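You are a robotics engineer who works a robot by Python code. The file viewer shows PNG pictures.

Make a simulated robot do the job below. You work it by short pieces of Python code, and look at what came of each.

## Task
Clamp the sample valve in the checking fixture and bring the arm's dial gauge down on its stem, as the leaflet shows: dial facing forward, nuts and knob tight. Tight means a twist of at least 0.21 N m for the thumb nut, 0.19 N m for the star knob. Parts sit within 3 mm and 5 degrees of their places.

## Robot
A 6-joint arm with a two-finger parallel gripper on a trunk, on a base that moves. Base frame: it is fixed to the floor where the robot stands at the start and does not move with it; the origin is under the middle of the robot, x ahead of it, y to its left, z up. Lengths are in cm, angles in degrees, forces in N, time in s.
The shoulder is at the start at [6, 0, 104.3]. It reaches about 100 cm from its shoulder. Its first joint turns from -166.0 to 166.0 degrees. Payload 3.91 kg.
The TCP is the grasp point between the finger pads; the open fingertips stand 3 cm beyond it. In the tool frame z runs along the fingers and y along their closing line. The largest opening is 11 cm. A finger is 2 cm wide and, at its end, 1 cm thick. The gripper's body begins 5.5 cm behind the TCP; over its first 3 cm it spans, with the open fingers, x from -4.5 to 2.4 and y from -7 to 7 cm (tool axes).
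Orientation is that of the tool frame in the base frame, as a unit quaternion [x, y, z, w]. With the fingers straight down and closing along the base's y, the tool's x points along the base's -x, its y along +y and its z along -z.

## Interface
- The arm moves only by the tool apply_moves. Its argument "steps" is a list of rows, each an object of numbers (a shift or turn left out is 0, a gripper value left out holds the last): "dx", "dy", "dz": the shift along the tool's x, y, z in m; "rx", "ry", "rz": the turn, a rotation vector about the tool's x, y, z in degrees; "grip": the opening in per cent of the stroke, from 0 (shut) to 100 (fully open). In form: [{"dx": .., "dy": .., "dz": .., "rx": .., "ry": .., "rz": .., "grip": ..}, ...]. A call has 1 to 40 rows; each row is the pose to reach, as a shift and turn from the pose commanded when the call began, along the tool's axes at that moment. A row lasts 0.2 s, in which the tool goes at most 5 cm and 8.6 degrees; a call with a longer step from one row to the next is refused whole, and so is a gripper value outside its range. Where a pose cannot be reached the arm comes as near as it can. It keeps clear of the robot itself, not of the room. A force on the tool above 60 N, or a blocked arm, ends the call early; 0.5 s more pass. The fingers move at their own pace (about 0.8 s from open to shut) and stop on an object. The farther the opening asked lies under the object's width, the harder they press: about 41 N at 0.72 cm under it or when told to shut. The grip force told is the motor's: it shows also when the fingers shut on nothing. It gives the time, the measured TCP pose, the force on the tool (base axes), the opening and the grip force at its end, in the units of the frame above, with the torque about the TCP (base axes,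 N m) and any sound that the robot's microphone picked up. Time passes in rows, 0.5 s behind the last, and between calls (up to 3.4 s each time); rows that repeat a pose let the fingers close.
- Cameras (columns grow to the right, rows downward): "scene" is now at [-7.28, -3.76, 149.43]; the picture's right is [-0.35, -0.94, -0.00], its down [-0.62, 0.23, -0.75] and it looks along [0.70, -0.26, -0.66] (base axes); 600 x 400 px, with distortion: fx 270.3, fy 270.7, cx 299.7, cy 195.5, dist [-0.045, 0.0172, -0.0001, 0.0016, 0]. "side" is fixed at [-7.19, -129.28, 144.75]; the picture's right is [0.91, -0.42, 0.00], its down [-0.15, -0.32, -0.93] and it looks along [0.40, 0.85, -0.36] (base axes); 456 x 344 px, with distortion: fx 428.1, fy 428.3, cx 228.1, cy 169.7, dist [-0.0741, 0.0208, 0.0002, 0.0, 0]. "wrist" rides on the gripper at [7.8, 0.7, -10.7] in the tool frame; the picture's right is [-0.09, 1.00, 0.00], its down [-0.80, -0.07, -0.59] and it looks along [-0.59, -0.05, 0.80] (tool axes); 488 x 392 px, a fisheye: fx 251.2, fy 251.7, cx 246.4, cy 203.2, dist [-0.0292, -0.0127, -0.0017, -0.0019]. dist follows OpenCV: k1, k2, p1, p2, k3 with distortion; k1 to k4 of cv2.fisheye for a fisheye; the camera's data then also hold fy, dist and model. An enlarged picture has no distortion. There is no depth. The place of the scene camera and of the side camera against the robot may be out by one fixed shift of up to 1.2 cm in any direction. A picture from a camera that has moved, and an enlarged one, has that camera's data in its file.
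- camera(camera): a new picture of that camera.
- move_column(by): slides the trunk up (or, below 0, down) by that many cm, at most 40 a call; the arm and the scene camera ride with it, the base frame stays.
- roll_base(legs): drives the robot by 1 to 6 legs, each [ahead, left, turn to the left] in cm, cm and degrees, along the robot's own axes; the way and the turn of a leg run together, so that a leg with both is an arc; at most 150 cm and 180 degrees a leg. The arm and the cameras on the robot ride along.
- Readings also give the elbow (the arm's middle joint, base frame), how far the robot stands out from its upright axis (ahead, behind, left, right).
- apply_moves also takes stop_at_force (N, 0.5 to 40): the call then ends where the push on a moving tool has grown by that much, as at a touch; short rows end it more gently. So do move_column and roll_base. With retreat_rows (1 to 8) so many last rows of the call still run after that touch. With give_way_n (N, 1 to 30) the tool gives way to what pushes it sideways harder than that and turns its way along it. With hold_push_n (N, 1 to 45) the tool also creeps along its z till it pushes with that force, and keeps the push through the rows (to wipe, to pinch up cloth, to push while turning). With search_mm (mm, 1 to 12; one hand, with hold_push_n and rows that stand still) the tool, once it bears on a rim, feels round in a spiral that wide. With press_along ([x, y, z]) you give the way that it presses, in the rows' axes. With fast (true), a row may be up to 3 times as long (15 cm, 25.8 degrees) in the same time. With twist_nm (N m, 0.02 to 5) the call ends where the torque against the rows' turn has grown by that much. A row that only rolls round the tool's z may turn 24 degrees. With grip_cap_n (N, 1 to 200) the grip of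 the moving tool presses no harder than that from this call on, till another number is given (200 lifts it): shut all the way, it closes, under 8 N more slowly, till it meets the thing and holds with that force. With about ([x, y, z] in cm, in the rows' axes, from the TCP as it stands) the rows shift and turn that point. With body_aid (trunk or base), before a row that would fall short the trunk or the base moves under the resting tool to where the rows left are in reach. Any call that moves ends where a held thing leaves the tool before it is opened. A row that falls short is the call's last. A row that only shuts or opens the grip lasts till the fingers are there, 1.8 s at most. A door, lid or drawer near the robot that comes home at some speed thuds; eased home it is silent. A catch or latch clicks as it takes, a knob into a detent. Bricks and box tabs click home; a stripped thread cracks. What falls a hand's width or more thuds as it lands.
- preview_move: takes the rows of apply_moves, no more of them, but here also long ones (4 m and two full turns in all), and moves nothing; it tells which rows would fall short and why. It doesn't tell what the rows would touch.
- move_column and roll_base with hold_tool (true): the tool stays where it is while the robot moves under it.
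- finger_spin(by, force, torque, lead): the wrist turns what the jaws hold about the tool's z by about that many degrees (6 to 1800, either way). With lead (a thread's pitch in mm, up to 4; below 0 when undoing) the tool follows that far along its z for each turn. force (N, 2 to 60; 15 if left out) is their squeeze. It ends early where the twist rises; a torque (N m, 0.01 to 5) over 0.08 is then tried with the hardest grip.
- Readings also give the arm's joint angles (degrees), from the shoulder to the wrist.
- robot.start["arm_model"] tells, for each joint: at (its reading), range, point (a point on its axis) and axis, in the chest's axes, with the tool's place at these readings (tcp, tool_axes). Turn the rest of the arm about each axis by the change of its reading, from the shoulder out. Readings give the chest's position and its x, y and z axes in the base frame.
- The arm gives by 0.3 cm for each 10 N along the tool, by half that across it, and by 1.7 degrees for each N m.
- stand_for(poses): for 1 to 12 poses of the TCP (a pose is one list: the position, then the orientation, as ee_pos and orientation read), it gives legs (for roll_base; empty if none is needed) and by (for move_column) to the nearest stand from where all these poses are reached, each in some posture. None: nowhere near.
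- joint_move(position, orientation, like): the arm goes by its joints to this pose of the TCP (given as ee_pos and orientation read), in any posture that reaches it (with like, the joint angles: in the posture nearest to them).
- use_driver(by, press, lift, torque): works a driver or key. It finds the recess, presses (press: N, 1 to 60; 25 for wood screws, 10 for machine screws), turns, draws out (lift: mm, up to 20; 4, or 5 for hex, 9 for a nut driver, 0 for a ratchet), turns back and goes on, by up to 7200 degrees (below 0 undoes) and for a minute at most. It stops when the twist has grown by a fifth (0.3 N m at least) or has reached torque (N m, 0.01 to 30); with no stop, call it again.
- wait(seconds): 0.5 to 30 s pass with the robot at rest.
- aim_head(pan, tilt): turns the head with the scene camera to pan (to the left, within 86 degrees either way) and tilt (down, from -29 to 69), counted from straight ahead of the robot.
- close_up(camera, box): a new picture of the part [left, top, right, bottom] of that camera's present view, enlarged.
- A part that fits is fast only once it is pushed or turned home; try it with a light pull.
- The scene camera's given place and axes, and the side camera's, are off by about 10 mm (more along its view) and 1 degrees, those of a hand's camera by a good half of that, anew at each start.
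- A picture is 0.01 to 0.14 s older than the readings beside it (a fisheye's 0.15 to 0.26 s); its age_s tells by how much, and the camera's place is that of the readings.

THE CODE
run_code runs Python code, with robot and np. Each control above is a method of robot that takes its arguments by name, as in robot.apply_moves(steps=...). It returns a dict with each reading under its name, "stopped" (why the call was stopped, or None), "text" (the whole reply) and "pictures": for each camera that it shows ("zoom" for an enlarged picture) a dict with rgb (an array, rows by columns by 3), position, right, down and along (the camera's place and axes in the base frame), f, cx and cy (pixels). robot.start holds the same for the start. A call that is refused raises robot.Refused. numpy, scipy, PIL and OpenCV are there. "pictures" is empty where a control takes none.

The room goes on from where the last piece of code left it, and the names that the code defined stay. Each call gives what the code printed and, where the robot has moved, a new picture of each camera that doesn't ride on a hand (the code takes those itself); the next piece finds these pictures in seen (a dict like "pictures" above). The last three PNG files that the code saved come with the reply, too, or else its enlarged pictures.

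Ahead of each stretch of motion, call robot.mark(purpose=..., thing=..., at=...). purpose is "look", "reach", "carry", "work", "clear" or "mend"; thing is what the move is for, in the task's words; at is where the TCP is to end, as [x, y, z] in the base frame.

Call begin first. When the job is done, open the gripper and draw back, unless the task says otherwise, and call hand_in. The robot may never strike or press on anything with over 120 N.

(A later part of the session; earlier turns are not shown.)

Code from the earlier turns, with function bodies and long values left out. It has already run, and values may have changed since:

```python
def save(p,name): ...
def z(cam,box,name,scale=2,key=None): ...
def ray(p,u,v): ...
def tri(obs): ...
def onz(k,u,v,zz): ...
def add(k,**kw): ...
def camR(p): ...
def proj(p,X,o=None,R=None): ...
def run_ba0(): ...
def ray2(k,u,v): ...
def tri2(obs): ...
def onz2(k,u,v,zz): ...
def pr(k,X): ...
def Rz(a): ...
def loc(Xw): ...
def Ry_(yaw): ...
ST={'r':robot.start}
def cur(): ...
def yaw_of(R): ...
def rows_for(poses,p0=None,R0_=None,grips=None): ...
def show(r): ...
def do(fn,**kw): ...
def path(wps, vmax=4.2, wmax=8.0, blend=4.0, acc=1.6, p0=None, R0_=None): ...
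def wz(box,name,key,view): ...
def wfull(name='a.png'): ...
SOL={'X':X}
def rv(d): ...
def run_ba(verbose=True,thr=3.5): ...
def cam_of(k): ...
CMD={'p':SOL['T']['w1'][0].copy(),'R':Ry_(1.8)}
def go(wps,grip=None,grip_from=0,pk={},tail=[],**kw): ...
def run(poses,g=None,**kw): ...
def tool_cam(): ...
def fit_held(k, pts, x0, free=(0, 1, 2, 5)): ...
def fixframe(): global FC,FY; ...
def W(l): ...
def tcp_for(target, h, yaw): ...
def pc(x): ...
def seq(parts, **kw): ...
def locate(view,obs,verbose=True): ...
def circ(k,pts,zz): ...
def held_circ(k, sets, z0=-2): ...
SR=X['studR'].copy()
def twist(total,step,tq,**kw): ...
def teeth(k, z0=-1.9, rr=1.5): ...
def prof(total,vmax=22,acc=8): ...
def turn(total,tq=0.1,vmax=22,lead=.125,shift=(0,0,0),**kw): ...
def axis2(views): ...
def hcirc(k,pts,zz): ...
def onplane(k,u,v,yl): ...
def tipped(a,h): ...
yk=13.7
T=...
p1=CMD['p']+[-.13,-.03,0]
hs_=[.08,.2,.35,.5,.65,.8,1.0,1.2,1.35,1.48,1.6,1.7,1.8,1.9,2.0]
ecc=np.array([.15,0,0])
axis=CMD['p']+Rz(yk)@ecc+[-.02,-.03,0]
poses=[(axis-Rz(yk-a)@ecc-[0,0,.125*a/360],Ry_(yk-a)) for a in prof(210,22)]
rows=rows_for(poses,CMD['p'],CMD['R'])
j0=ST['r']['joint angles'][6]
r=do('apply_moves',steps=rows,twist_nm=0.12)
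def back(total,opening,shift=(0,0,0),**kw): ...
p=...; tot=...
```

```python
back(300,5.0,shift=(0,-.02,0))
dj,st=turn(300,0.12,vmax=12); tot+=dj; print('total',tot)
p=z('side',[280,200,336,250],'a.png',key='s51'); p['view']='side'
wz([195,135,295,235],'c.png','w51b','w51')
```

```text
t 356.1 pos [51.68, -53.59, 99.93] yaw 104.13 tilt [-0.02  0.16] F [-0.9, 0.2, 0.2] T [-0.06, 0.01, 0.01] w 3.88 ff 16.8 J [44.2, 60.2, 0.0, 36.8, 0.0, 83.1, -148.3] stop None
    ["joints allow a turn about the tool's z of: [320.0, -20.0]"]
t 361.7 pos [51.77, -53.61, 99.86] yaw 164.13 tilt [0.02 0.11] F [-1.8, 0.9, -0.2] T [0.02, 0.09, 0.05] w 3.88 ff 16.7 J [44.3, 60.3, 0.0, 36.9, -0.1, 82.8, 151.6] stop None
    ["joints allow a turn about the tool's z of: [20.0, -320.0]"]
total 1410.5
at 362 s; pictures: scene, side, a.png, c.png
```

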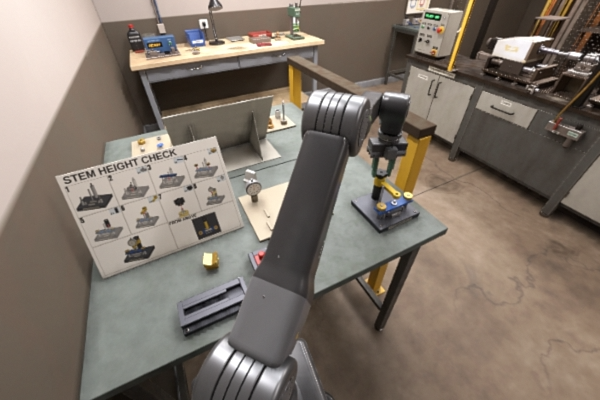

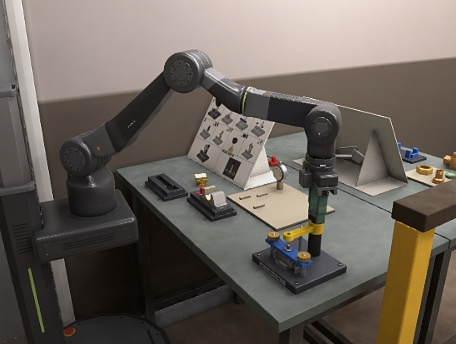

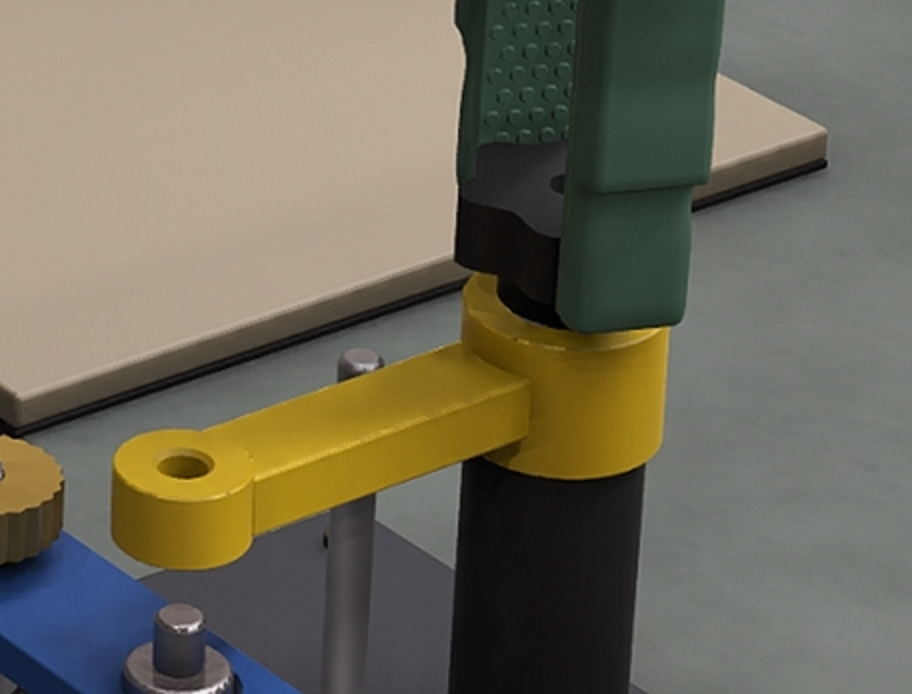

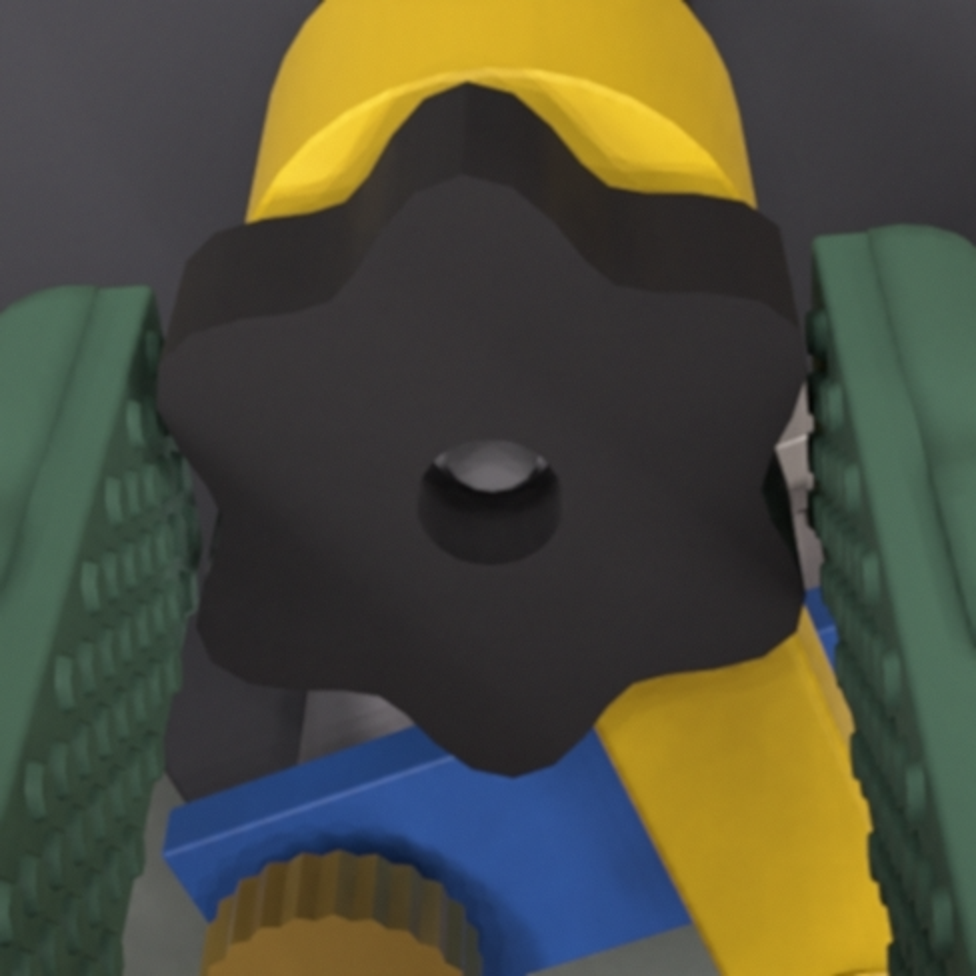

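```python
back(270,5.0,grip_cap_n=200)
dj,st=turn(200,0.33,vmax=5.2); tot+=dj; print('total',tot)
p=z('side',[280,200,336,250],'a.png',key='s52'); p['view']='side'
wz([195,135,295,235],'c.png','w52b','w52')
```

```text
t 366.9 pos [51.81, -53.57, 99.88] yaw 74.15 tilt [0.09 0.07] F [-1.9, 2.1, 0.0] T [-0.04, -0.03, -0.02] w 3.85 ff 41.0 J [44.3, 60.2, 0.0, 37.0, 0.1, 82.7, -118.4] stop None
    ["joints allow a turn about the tool's z of: [290.0, -50.0]"]
t 368.8 pos [51.67, -53.6, 99.85] yaw 50.41 tilt [0.1  0.05] F [-1.4, 0.8, 0.0] T [-0.07, -0.02, -0.31] w 3.85 ff 40.5 J [44.2, 60.1, 0.0, 37.1, 0.1, 82.5, -94.6] stop stopped in row 6: the torque grew by the amount asked; the commanded pose is now the measured one
    ["joints allow a turn about the tool's z of: [260.0, -70.0]", 'stopped in row 6: the torque grew by the amount asked; the commanded pose is now the measured one']
total 1434.3
at 369 s; pictures: scene, side, a.png, c.png
```

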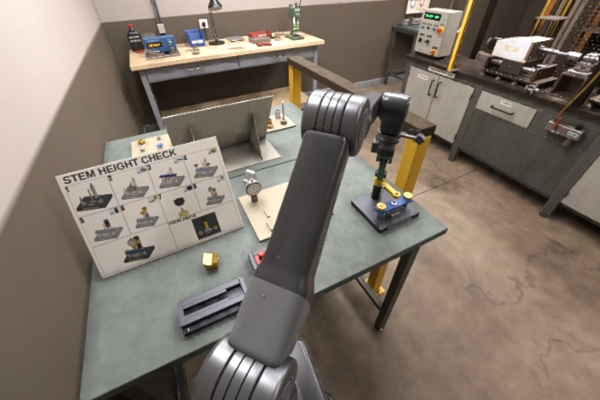

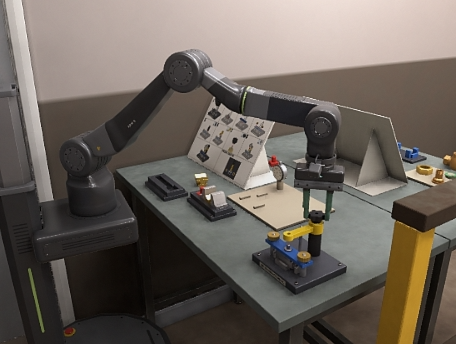

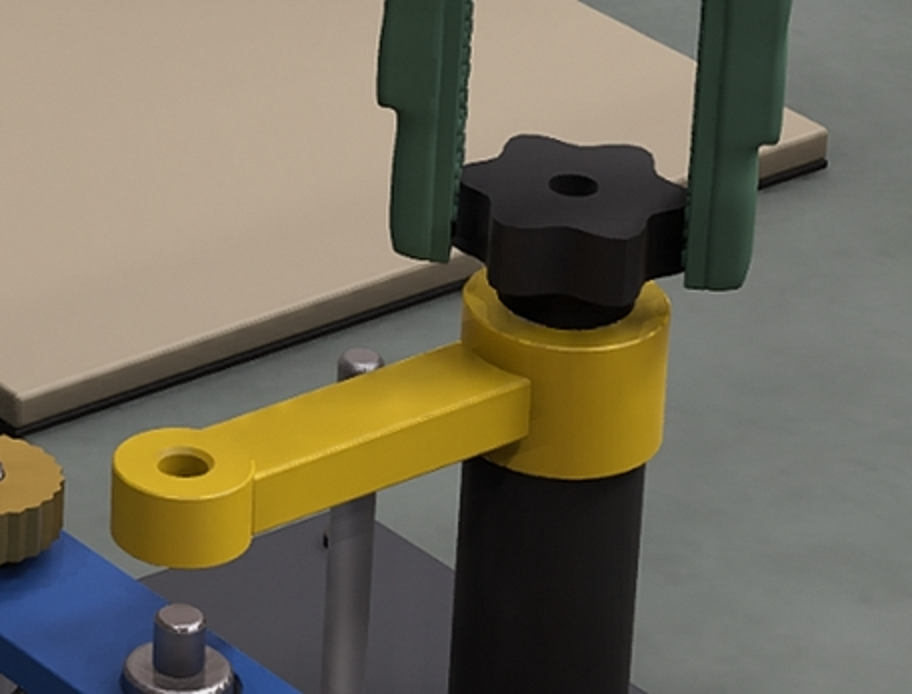

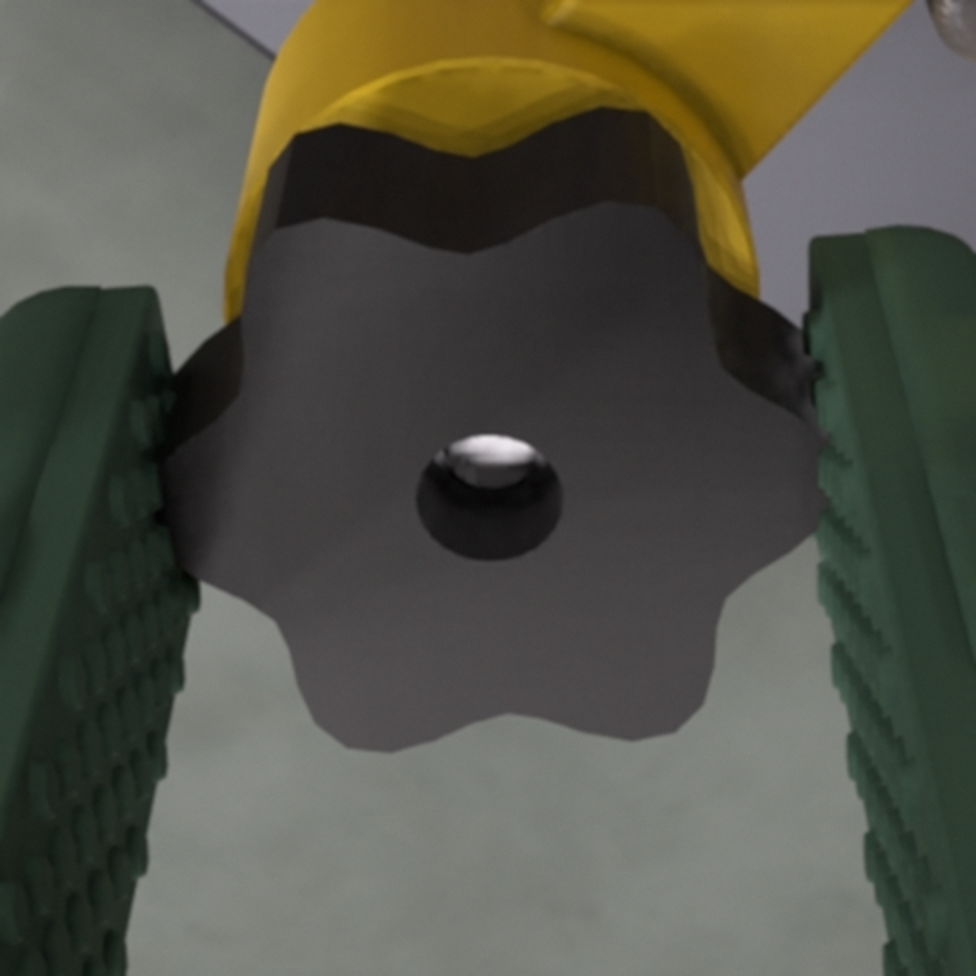

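```python
p=z('side',[298,216,328,240],'a.png',key='s52b'); p['view']='side'
p=z('scene',[366,165,402,205],'b.png',key='c52'); p['view']='scene1'
wz([230,10,420,200],'c.png','w52a','w52')
for pts in [[(528,380),(254,478)],[(528,435),(254,535)]]:
    A,B=[onplane('s52',u,v,-.90) for u,v in pts]; print(A,B,np.degrees(np.arctan2((A-B)[2],(A-B)[0])))
r=do('wait',seconds=0.5)
```

```text
[ 6.92 -0.9   8.38] [ 0.75 -0.9   8.35] 0.3001993342513929
[ 7.01 -0.9   7.26] [ 0.81 -0.9   7.22] 0.36145369685178486
t 369.3 pos [51.67, -53.6, 99.85] yaw 50.41 tilt [0.1  0.05] F [-1.3, -0.7, 0.1] T [-0.03, 0.0, -0.23] w 3.85 ff 41.3 J [44.2, 60.1, 0.0, 37.1, 0.1, 82.5, -94.6] stop None
    ['mean force: [-1.61, 0.14, 0.77]']
at 369 s; pictures: scene, side, a.png, b.png, c.png
```

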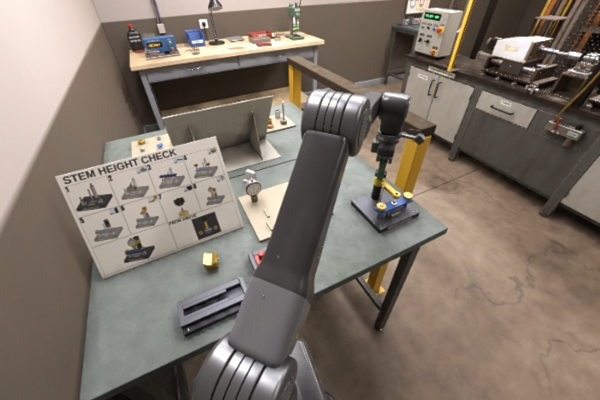

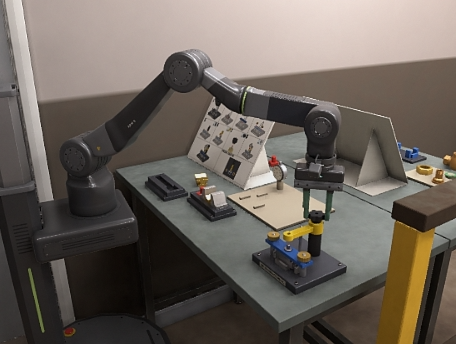

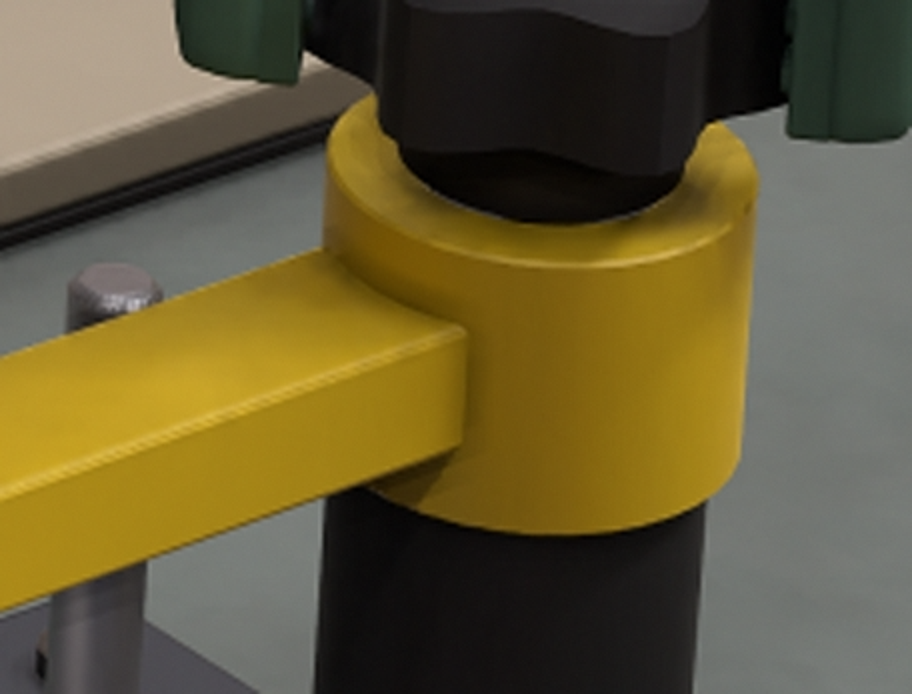

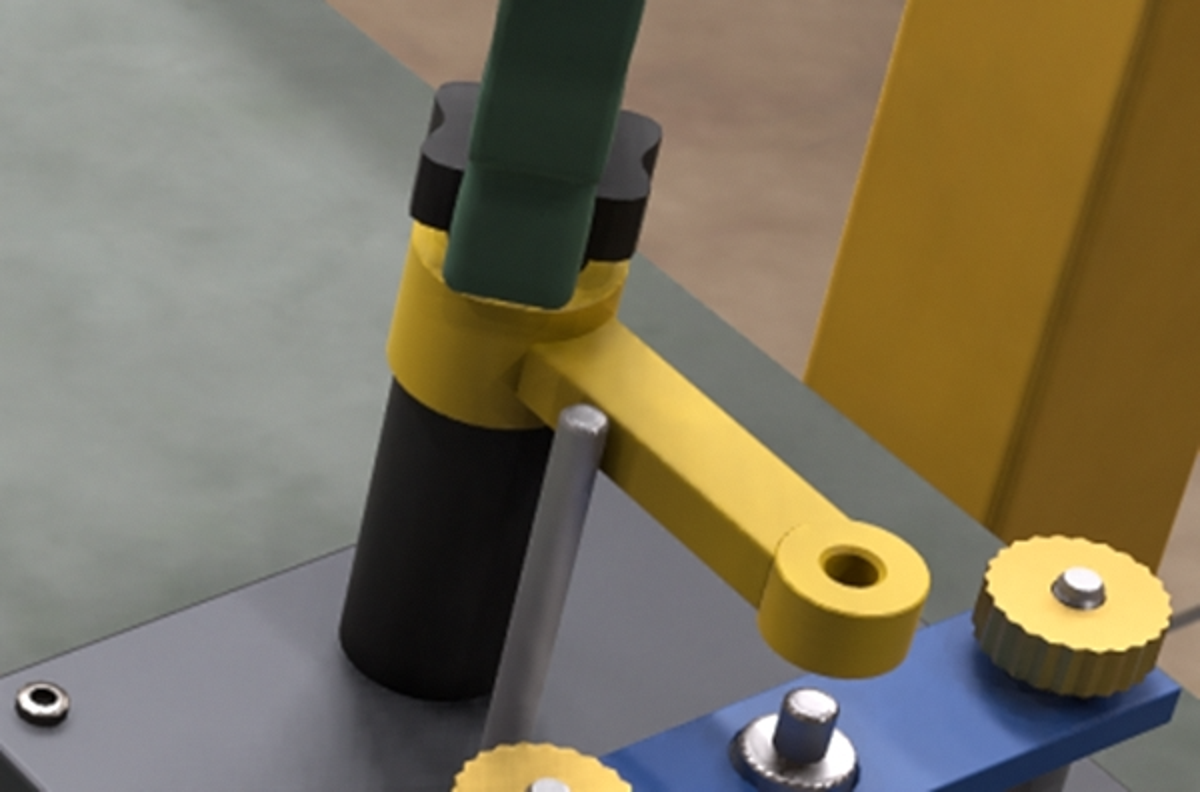

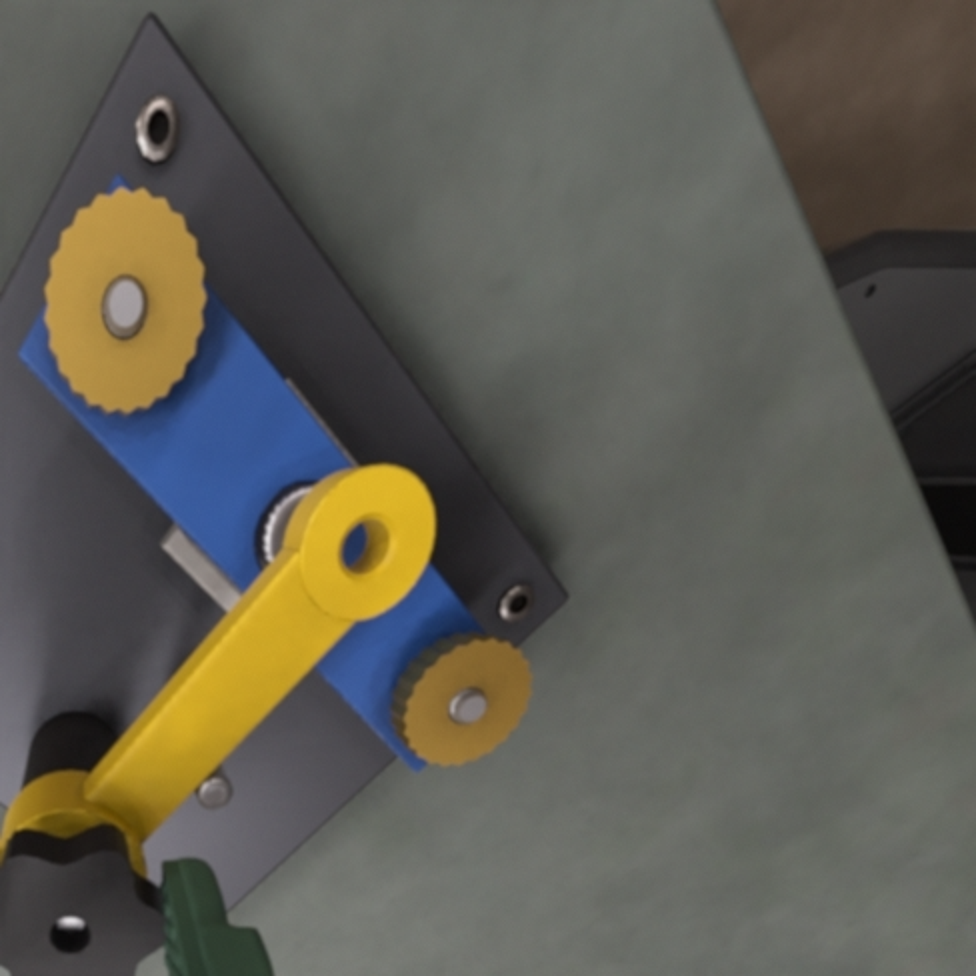

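```python
r=do('wait',seconds=0.5); b=r['wrist_torque'][2]
CMD['R']=Ry_(yaw_of(cur()[1]))
dj,st=turn(36,round(0.33-min(b,0)*0.8,2),vmax=1.0); tot+=dj; print('total',tot)
wz([195,135,295,235],'c.png','w53b','w53')
```

```text
t 369.8 pos [51.67, -53.6, 99.85] yaw 50.41 tilt [0.1  0.05] F [-2.0, 0.1, -0.5] T [-0.05, -0.01, -0.35] w 3.85 ff 40.8 J [44.2, 60.1, 0.0, 37.1, 0.1, 82.5, -94.6] stop None
    ['mean force: [-1.99, -0.27, 0.23]']
t 372.6 pos [51.68, -53.61, 99.85] yaw 43.54 tilt [ 0.04 -0.11] F [-1.6, 0.0, 0.0] T [0.0, 0.02, -0.06] w 3.85 ff 41.0 J [44.1, 60.2, 0.0, 37.0, -0.1, 82.7, -87.7] stop stopped in row 10: the torque grew by the amount asked; the commanded pose is now the measured one
    ["joints allow a turn about the tool's z of: [260.0, -80.0]", 'stopped in row 10: the torque grew by the amount asked; the commanded pose is now the measured one']
total 1441.2
at 373 s; pictures: scene, side, c.png
```

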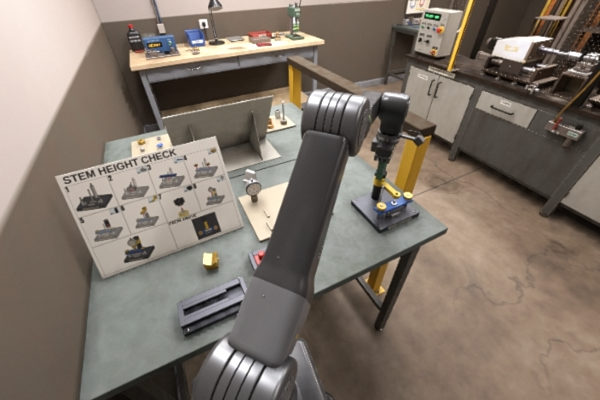

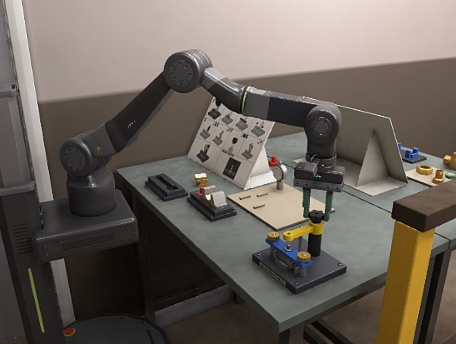

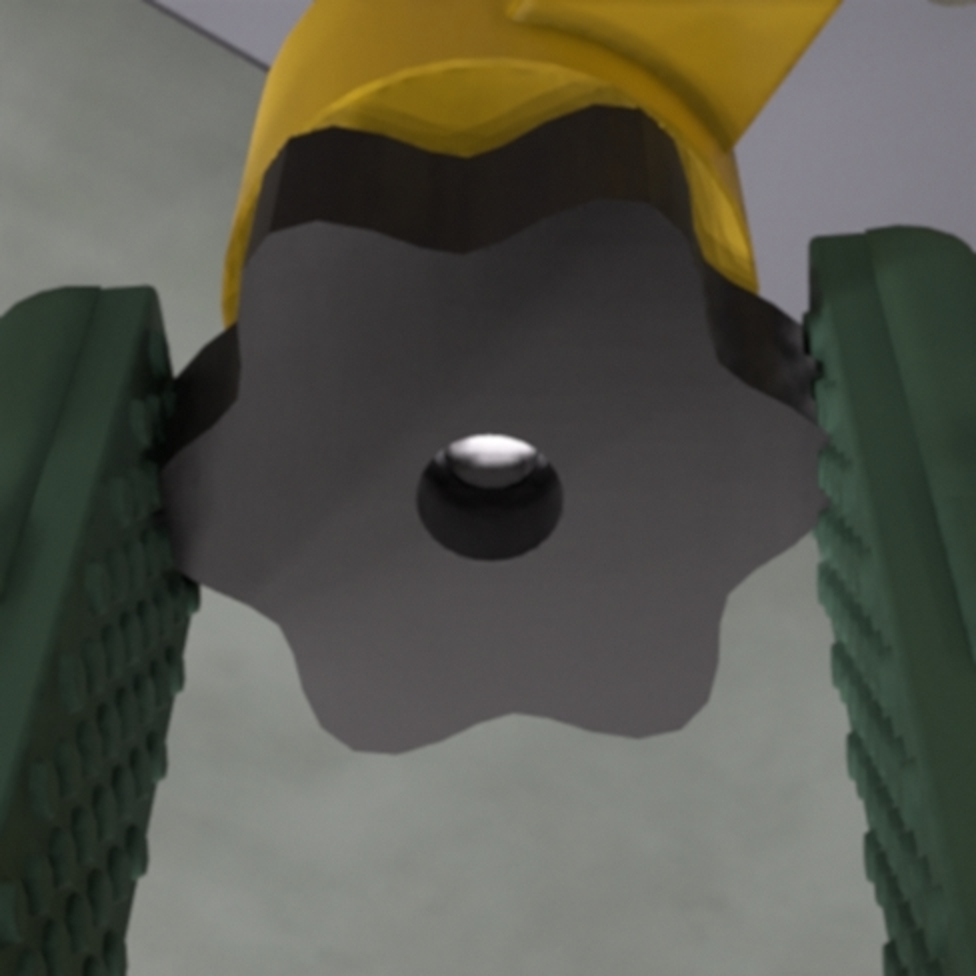

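```python
p,R=cur(); y0=yaw_of(R); CMD['p']=np.array([51.72,-53.70,p[2]]); CMD['R']=Ry_(y0); p=CMD['p'].copy()
robot.mark(purpose='clear',thing='star knob',at=[p[0],p[1],103])
seq([('grip',5.2)])
robot.mark(purpose='reach',thing='first thumb nut',at=[SR[0],SR[1],94.4])
yn=64.9
r=go([((p[0],p[1],104),y0),((SR[0],SR[1],103),yn),((SR[0],SR[1],96.6),yn)],pk=dict(blend=2.5,acc=1.0,vmax=3),grip=4.2,grip_from=.5)
wz([195,110,295,210],'a.png','w54b','w54')
p=z('side',[280,225,326,272],'b.png',key='s54'); p['view']='side'
```

```text
t 373.4 pos [51.72, -53.57, 99.81] yaw 44.05 tilt [-0.04  0.11] F [-0.2, -0.1, 0.5] T [-0.01, -0.01, 0.04] w 5.17 ff 0.0 J [44.2, 60.2, 0.0, 37.0, -0.1, 82.7, -88.2] stop None
    ['mean force: [-1.14, -0.18, 0.02]', "joints allow a turn about the tool's z of: [260.0, -80.0]"]
t 376.0 pos [44.02, -60.24, 96.62] yaw 65.00 tilt [-0.13 -0.22] F [0.0, 0.2, 0.1] T [0.0, -0.02, 0.0] w 4.18 ff 0.1 J [52.4, 62.8, 0.0, 37.2, -0.2, 79.9, -117.4] stop None
    ["joints allow a turn about the tool's z of: [290.0, -50.0]"]
at 376 s; pictures: scene, side, a.png, b.png
```

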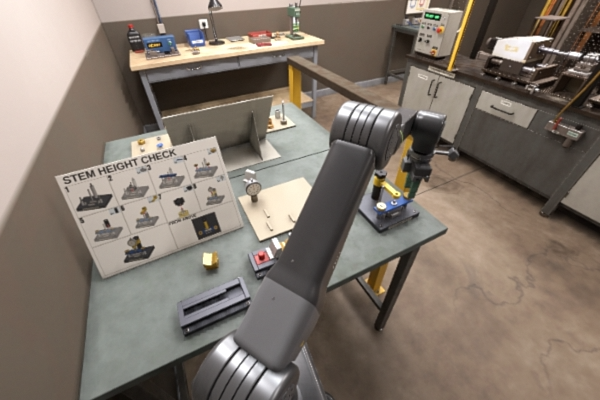

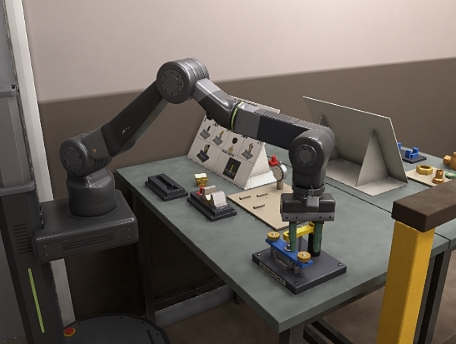

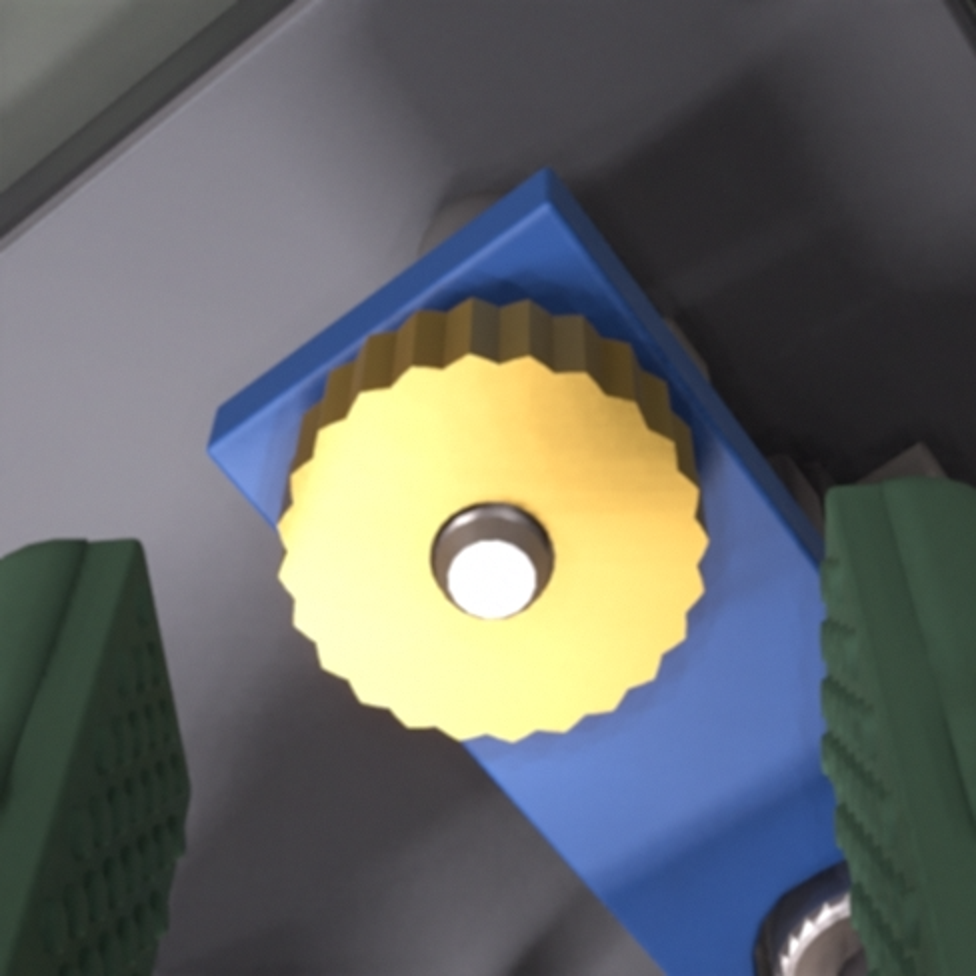

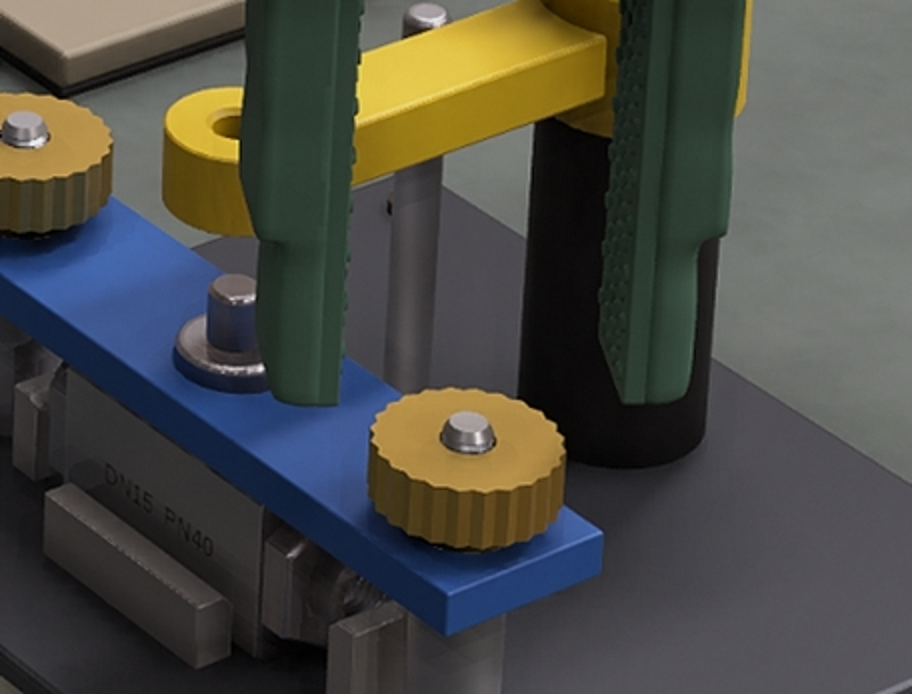

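```python
h=hcirc('w54b',[(470,354),(586,372),(678,443),(710,541),(686,639),(614,710),(512,743),(407,728),(321,668),(277,577),(291,475),(359,391)],-4.25); print(h)
CMD['p']=np.array([SR[0],SR[1],92.37])-Rz(65)@h[0]; print(CMD['p'])
r=go([((SR[0],SR[1],95.3),yn),((SR[0],SR[1],94.3),yn)],pk=dict(vmax=1.0,acc=.5),tail=[0])
wz([205,145,285,225],'a.png','w55b','w55')
robot.mark(purpose='work',thing='first thumb nut',at=[SR[0],SR[1],94.3])
dj,st=turn(39,0.36,vmax=1.0); print(dj)
wz([205,145,285,225],'b.png','w56b','w56')
```

```text
(array([ 0.01, -0.03, -4.25]), np.float64(1.512), np.float64(0.013))
[ 43.9  -60.27  96.62]
t 378.1 pos [43.9, -60.22, 94.11] yaw 64.99 tilt [ 0.12 -0.19] F [-2.6, 1.2, 0.5] T [0.03, 0.06, 0.02] w 2.83 ff 41.7 J [52.5, 64.0, 0.0, 38.5, -0.1, 77.1, -117.5] stop None
    ["joints allow a turn about the tool's z of: [290.0, -50.0]"]
t 379.1 pos [43.91, -60.23, 94.11] yaw 63.85 tilt [0. 0.] F [-1.7, 0.3, 0.7] T [0.01, -0.01, -0.07] w 2.83 ff 40.9 J [52.4, 64.1, 0.0, 38.4, -0.1, 77.4, -116.4] stop stopped in row 3: the torque grew by the amount asked; the commanded pose is now the measured one
    ["joints allow a turn about the tool's z of: [290.0, -50.0]", 'stopped in row 3: the torque grew by the amount asked; the commanded pose is now the measured one']
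1.0999999999999943
at 379 s; pictures: scene, side, a.png, b.png
```

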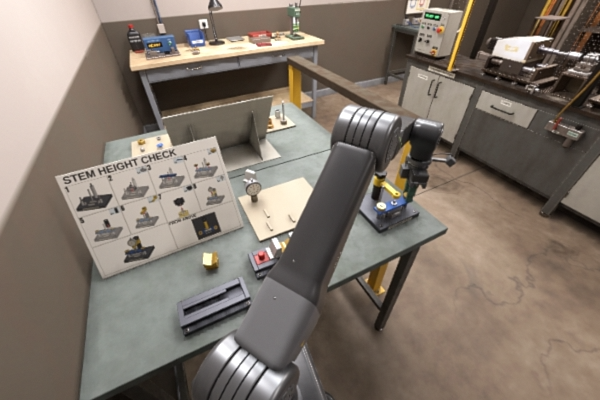

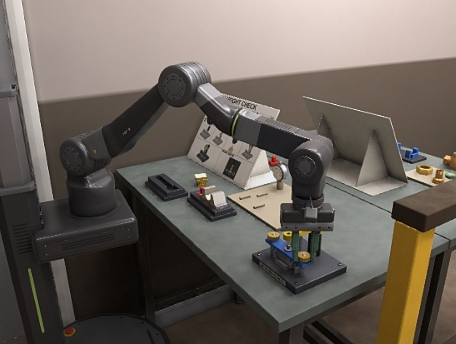

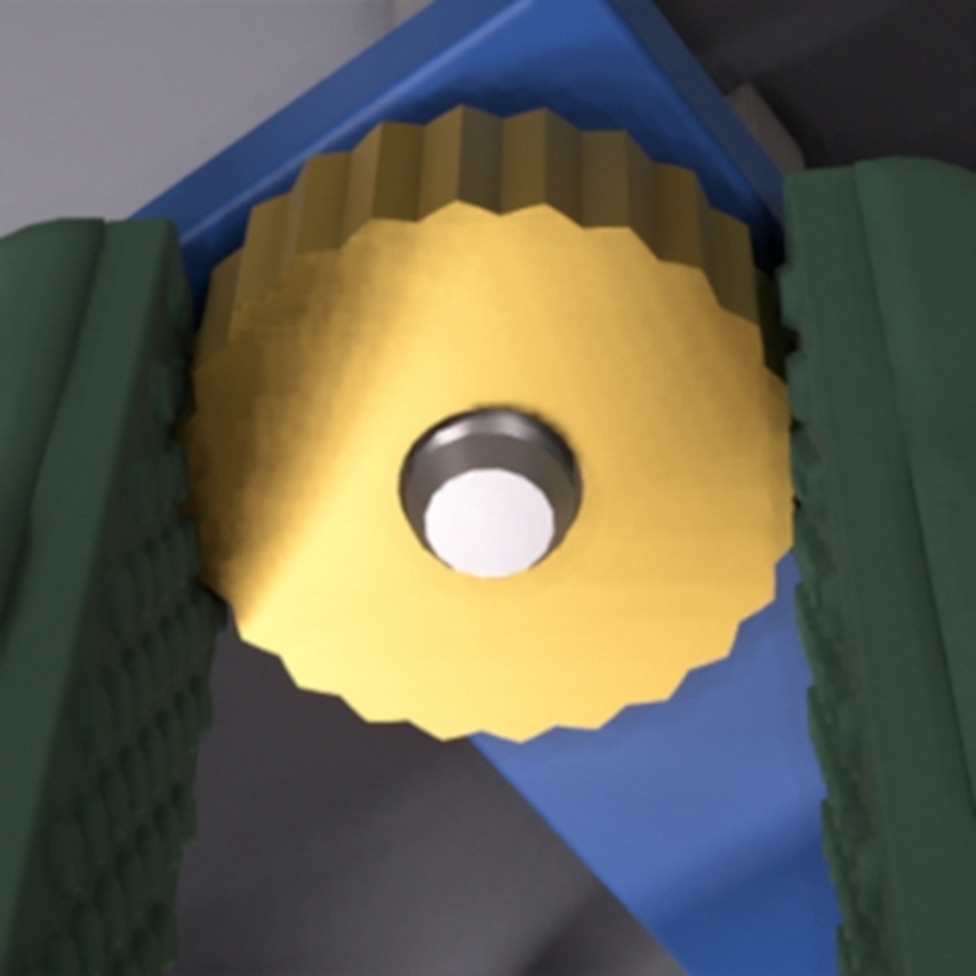

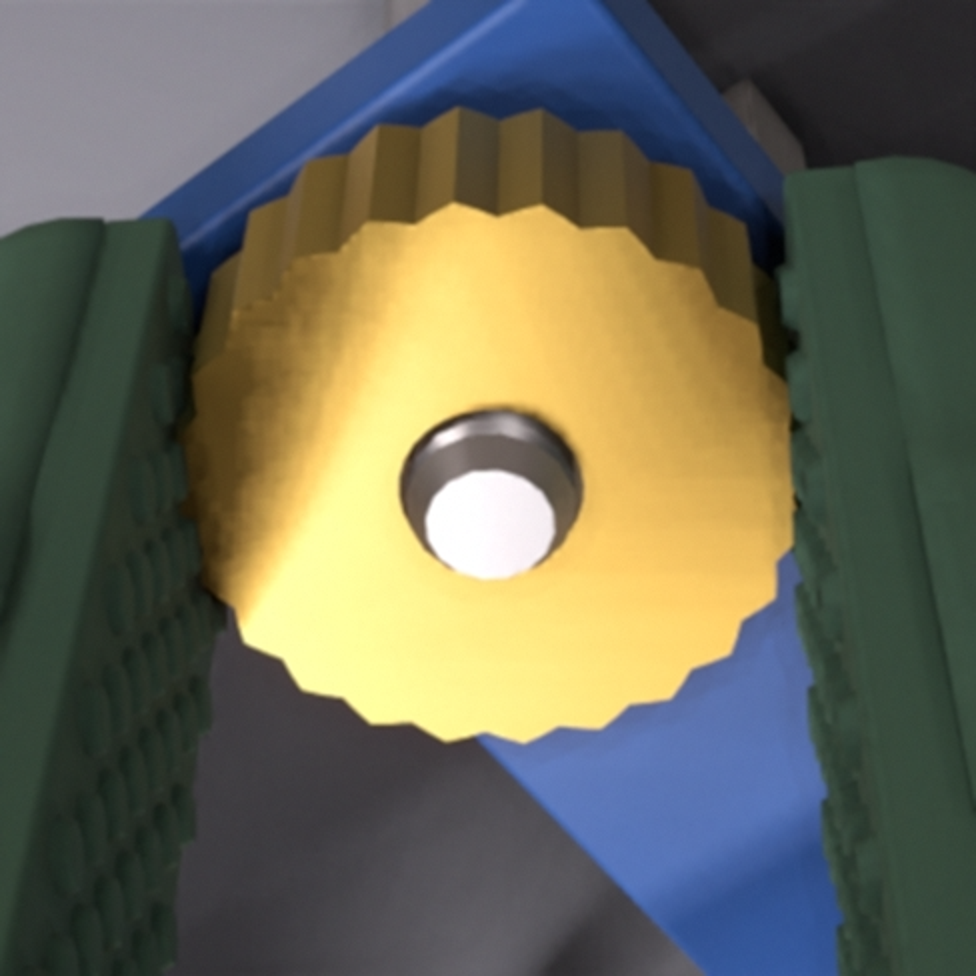

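```python
X=SOL['X']; DT=X['dialtop'].copy(); print(DT,X['dialc'])
for a,b,zz in [((385,152),(612,129),92.2),((412,923),(590,917),93.3),((286,129),(355,122),92.2)]:
    A,B=onz2('w23c',*a,zz),onz2('w23c',*b,zz); print(A,B,np.degrees(np.arctan2(*(B-A)[1::-1])))
p=z('side',[262,150,298,196],'a.png',key='sD'); p['view']='side'
p=z('scene',[236,162,272,210],'b.png',key='cD'); p['view']='scene1'
```

```text
[ 66.54 -13.08  95.75] [ 65.44 -13.18  91.99]
[ 65.84 -10.51  92.2 ] [ 67.28 -10.34  92.2 ] 6.778600690597147
[ 66.33 -15.38  93.3 ] [ 67.8  -15.26  93.3 ] 4.780000263961583
[ 65.2  -10.43  92.2 ] [ 65.64 -10.38  92.2 ] 6.720688293093529
at 379 s; pictures: a.png, b.png
```

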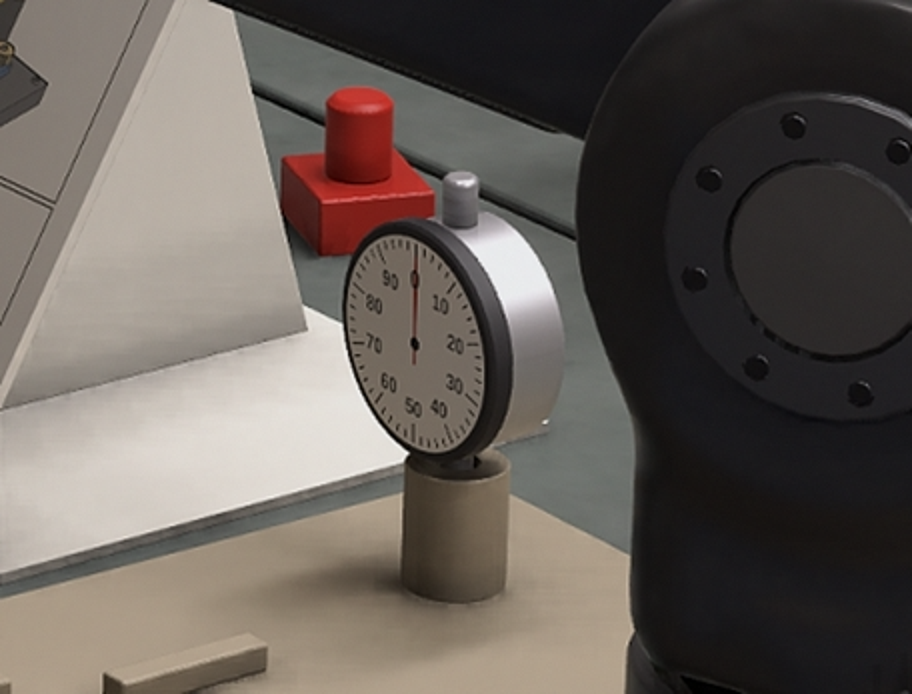

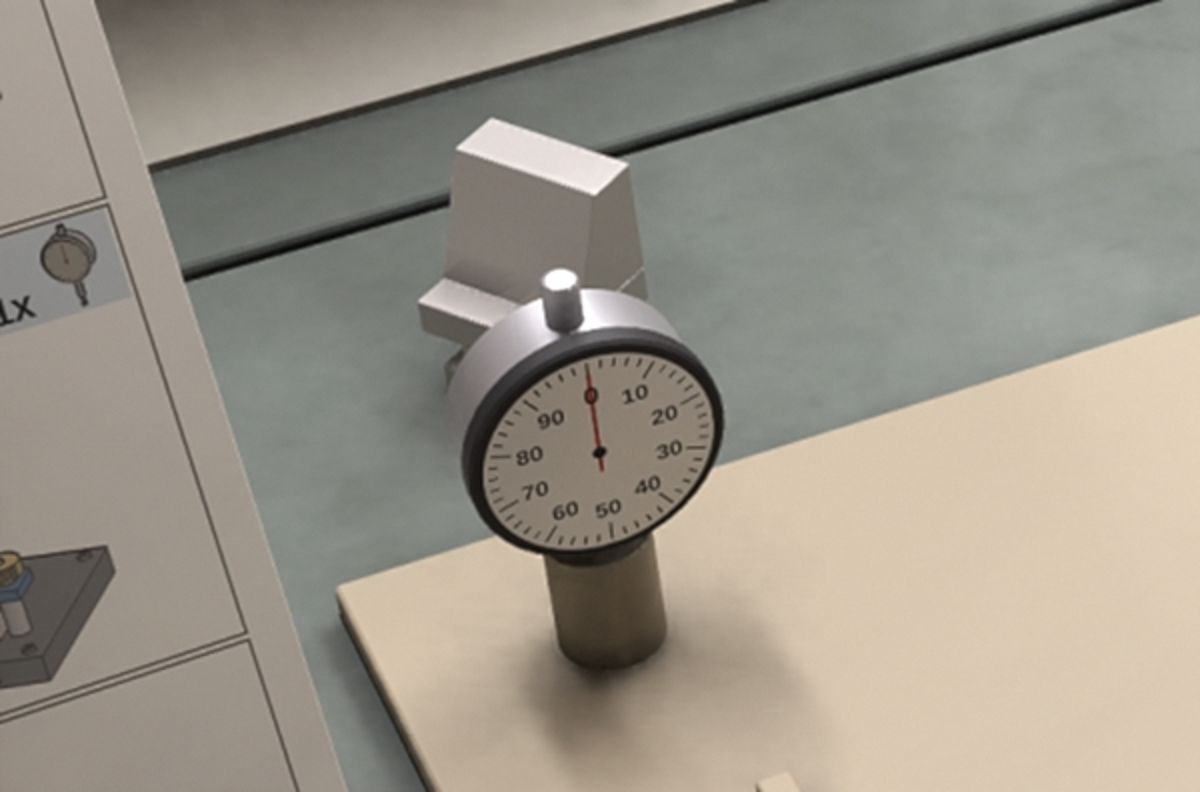

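```python
top=tri2([('sD',461,180),('cD',560,280)]); cen=tri2([('sD',415,344),('cD',600,453)]); print(top,cen)
t50=tri2([('sD',414,440),('cD',613,537)]); t0=tri2([('sD',416,247),('cD',586,364)]); print(t0,t50)
t20=tri2([('sD',479,344),('cD',697,395)]); t70=tri2([('sD',353,343),('cD',503,508)]); t30=tri2([('sD',476,403),('cD',706,448)]); t80=tri2([('sD',355,285),('cD',491,456)])
print(t20,t70,t30,t80)
e=(t70[0]+t80[0])-(t20[0]+t30[0]); print('heading',np.degrees(np.arctan2(-e[0],e[1])),'roll',np.degrees(np.arctan2(e[2],e[1])))
print('holder',axis2([('sD',(401,570),(507,575)),('cD',(556,635),(666,625))]))
yd=96.0
print(robot.preview_move(steps=rows_for([((44,-60,104),Ry_(70)),((66.4,-14,104),Ry_(yd)),((66.4,-13.1,94),Ry_(yd)),((66.4,-13.1,107),Ry_(yd)),((43.3,-54.7,107),Ry_(yd)),((43.3,-54.7,100),Ry_(yd))],CMD['p'],CMD['R']))['text'])
```

```text
(array([ 66.69, -12.91,  95.63]), [0.01, 0.01]) (array([ 65.53, -13.02,  91.91]), [0.03, 0.03])
(array([ 65.5 , -13.02,  94.27]), [0.0, 0.0]) (array([ 65.58, -13.02,  89.56]), [0.03, 0.03])
(array([ 65.81, -15.24,  92.63]), [0.03, 0.03]) (array([ 65.26, -10.82,  91.24]), [0.0, 0.0]) (array([ 65.76, -15.27,  91.23]), [0.04, 0.04]) (array([ 65.3 , -10.77,  92.63]), [0.0, 0.0])
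heading 6.490989221439069 roll 0.08015447736160455
holder (array([ 66.9 , -12.84]), [1.209, 1.196])
every row is in reach
at 379 s; pictures: scene, side
```

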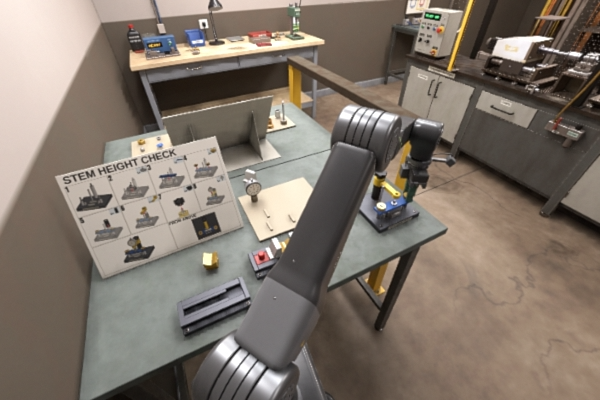

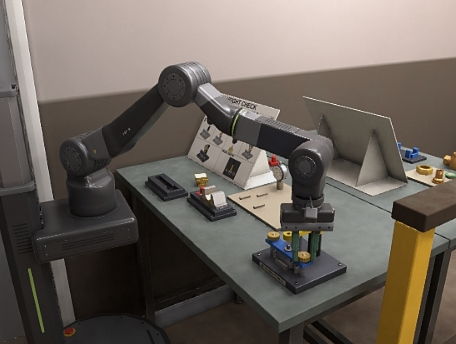

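```python
p,R=cur(); y0=yaw_of(R); CMD['p']=np.array([SR[0],SR[1],94.25]); CMD['R']=Ry_(y0); p=CMD['p'].copy(); yd=96.5
DG=np.array([66.5,-13.08,94.0])
robot.mark(purpose='clear',thing='first thumb nut',at=[p[0],p[1],103])
seq([('grip',4.1)])
robot.mark(purpose='reach',thing='dial gauge',at=list(DG))
r=go([((p[0],p[1],106),y0),((DG[0]-.5,DG[1]-1.5,106),yd),((DG[0],DG[1],99.5),yd)],pk=dict(blend=4,acc=1.3))
wfull()
wz([185,90,305,230],'b.png','w57b','w57')
p=z('side',[255,140,305,196],'c.png',key='s57'); p['view']='side'
```

```text
t 379.9 pos [43.97, -60.07, 94.28] yaw 64.42 tilt [-0.1  -0.06] F [0.0, 0.1, 0.4] T [0.03, -0.02, -0.01] w 4.11 ff 0.1 J [52.4, 64.2, 0.0, 38.3, -0.1, 77.5, -116.8] stop None
    ['mean force: [-0.68, -0.43, 0.09]', "joints allow a turn about the tool's z of: [290.0, -50.0]"]
t 384.4 pos [66.18, -12.75, 99.32] yaw 96.89 tilt [-0.09  0.08] F [0.5, 0.0, 0.0] T [0.0, 0.01, 0.02] w 4.11 ff 0.1 J [5.9, 48.3, 0.0, 61.2, 0.1, 70.5, -102.8] stop None
    ["joints allow a turn about the tool's z of: [270.0, -70.0]"]
cam in tool [  7.77   0.65 -10.57]
at 384 s; pictures: scene, side, a.png, b.png, c.png
```

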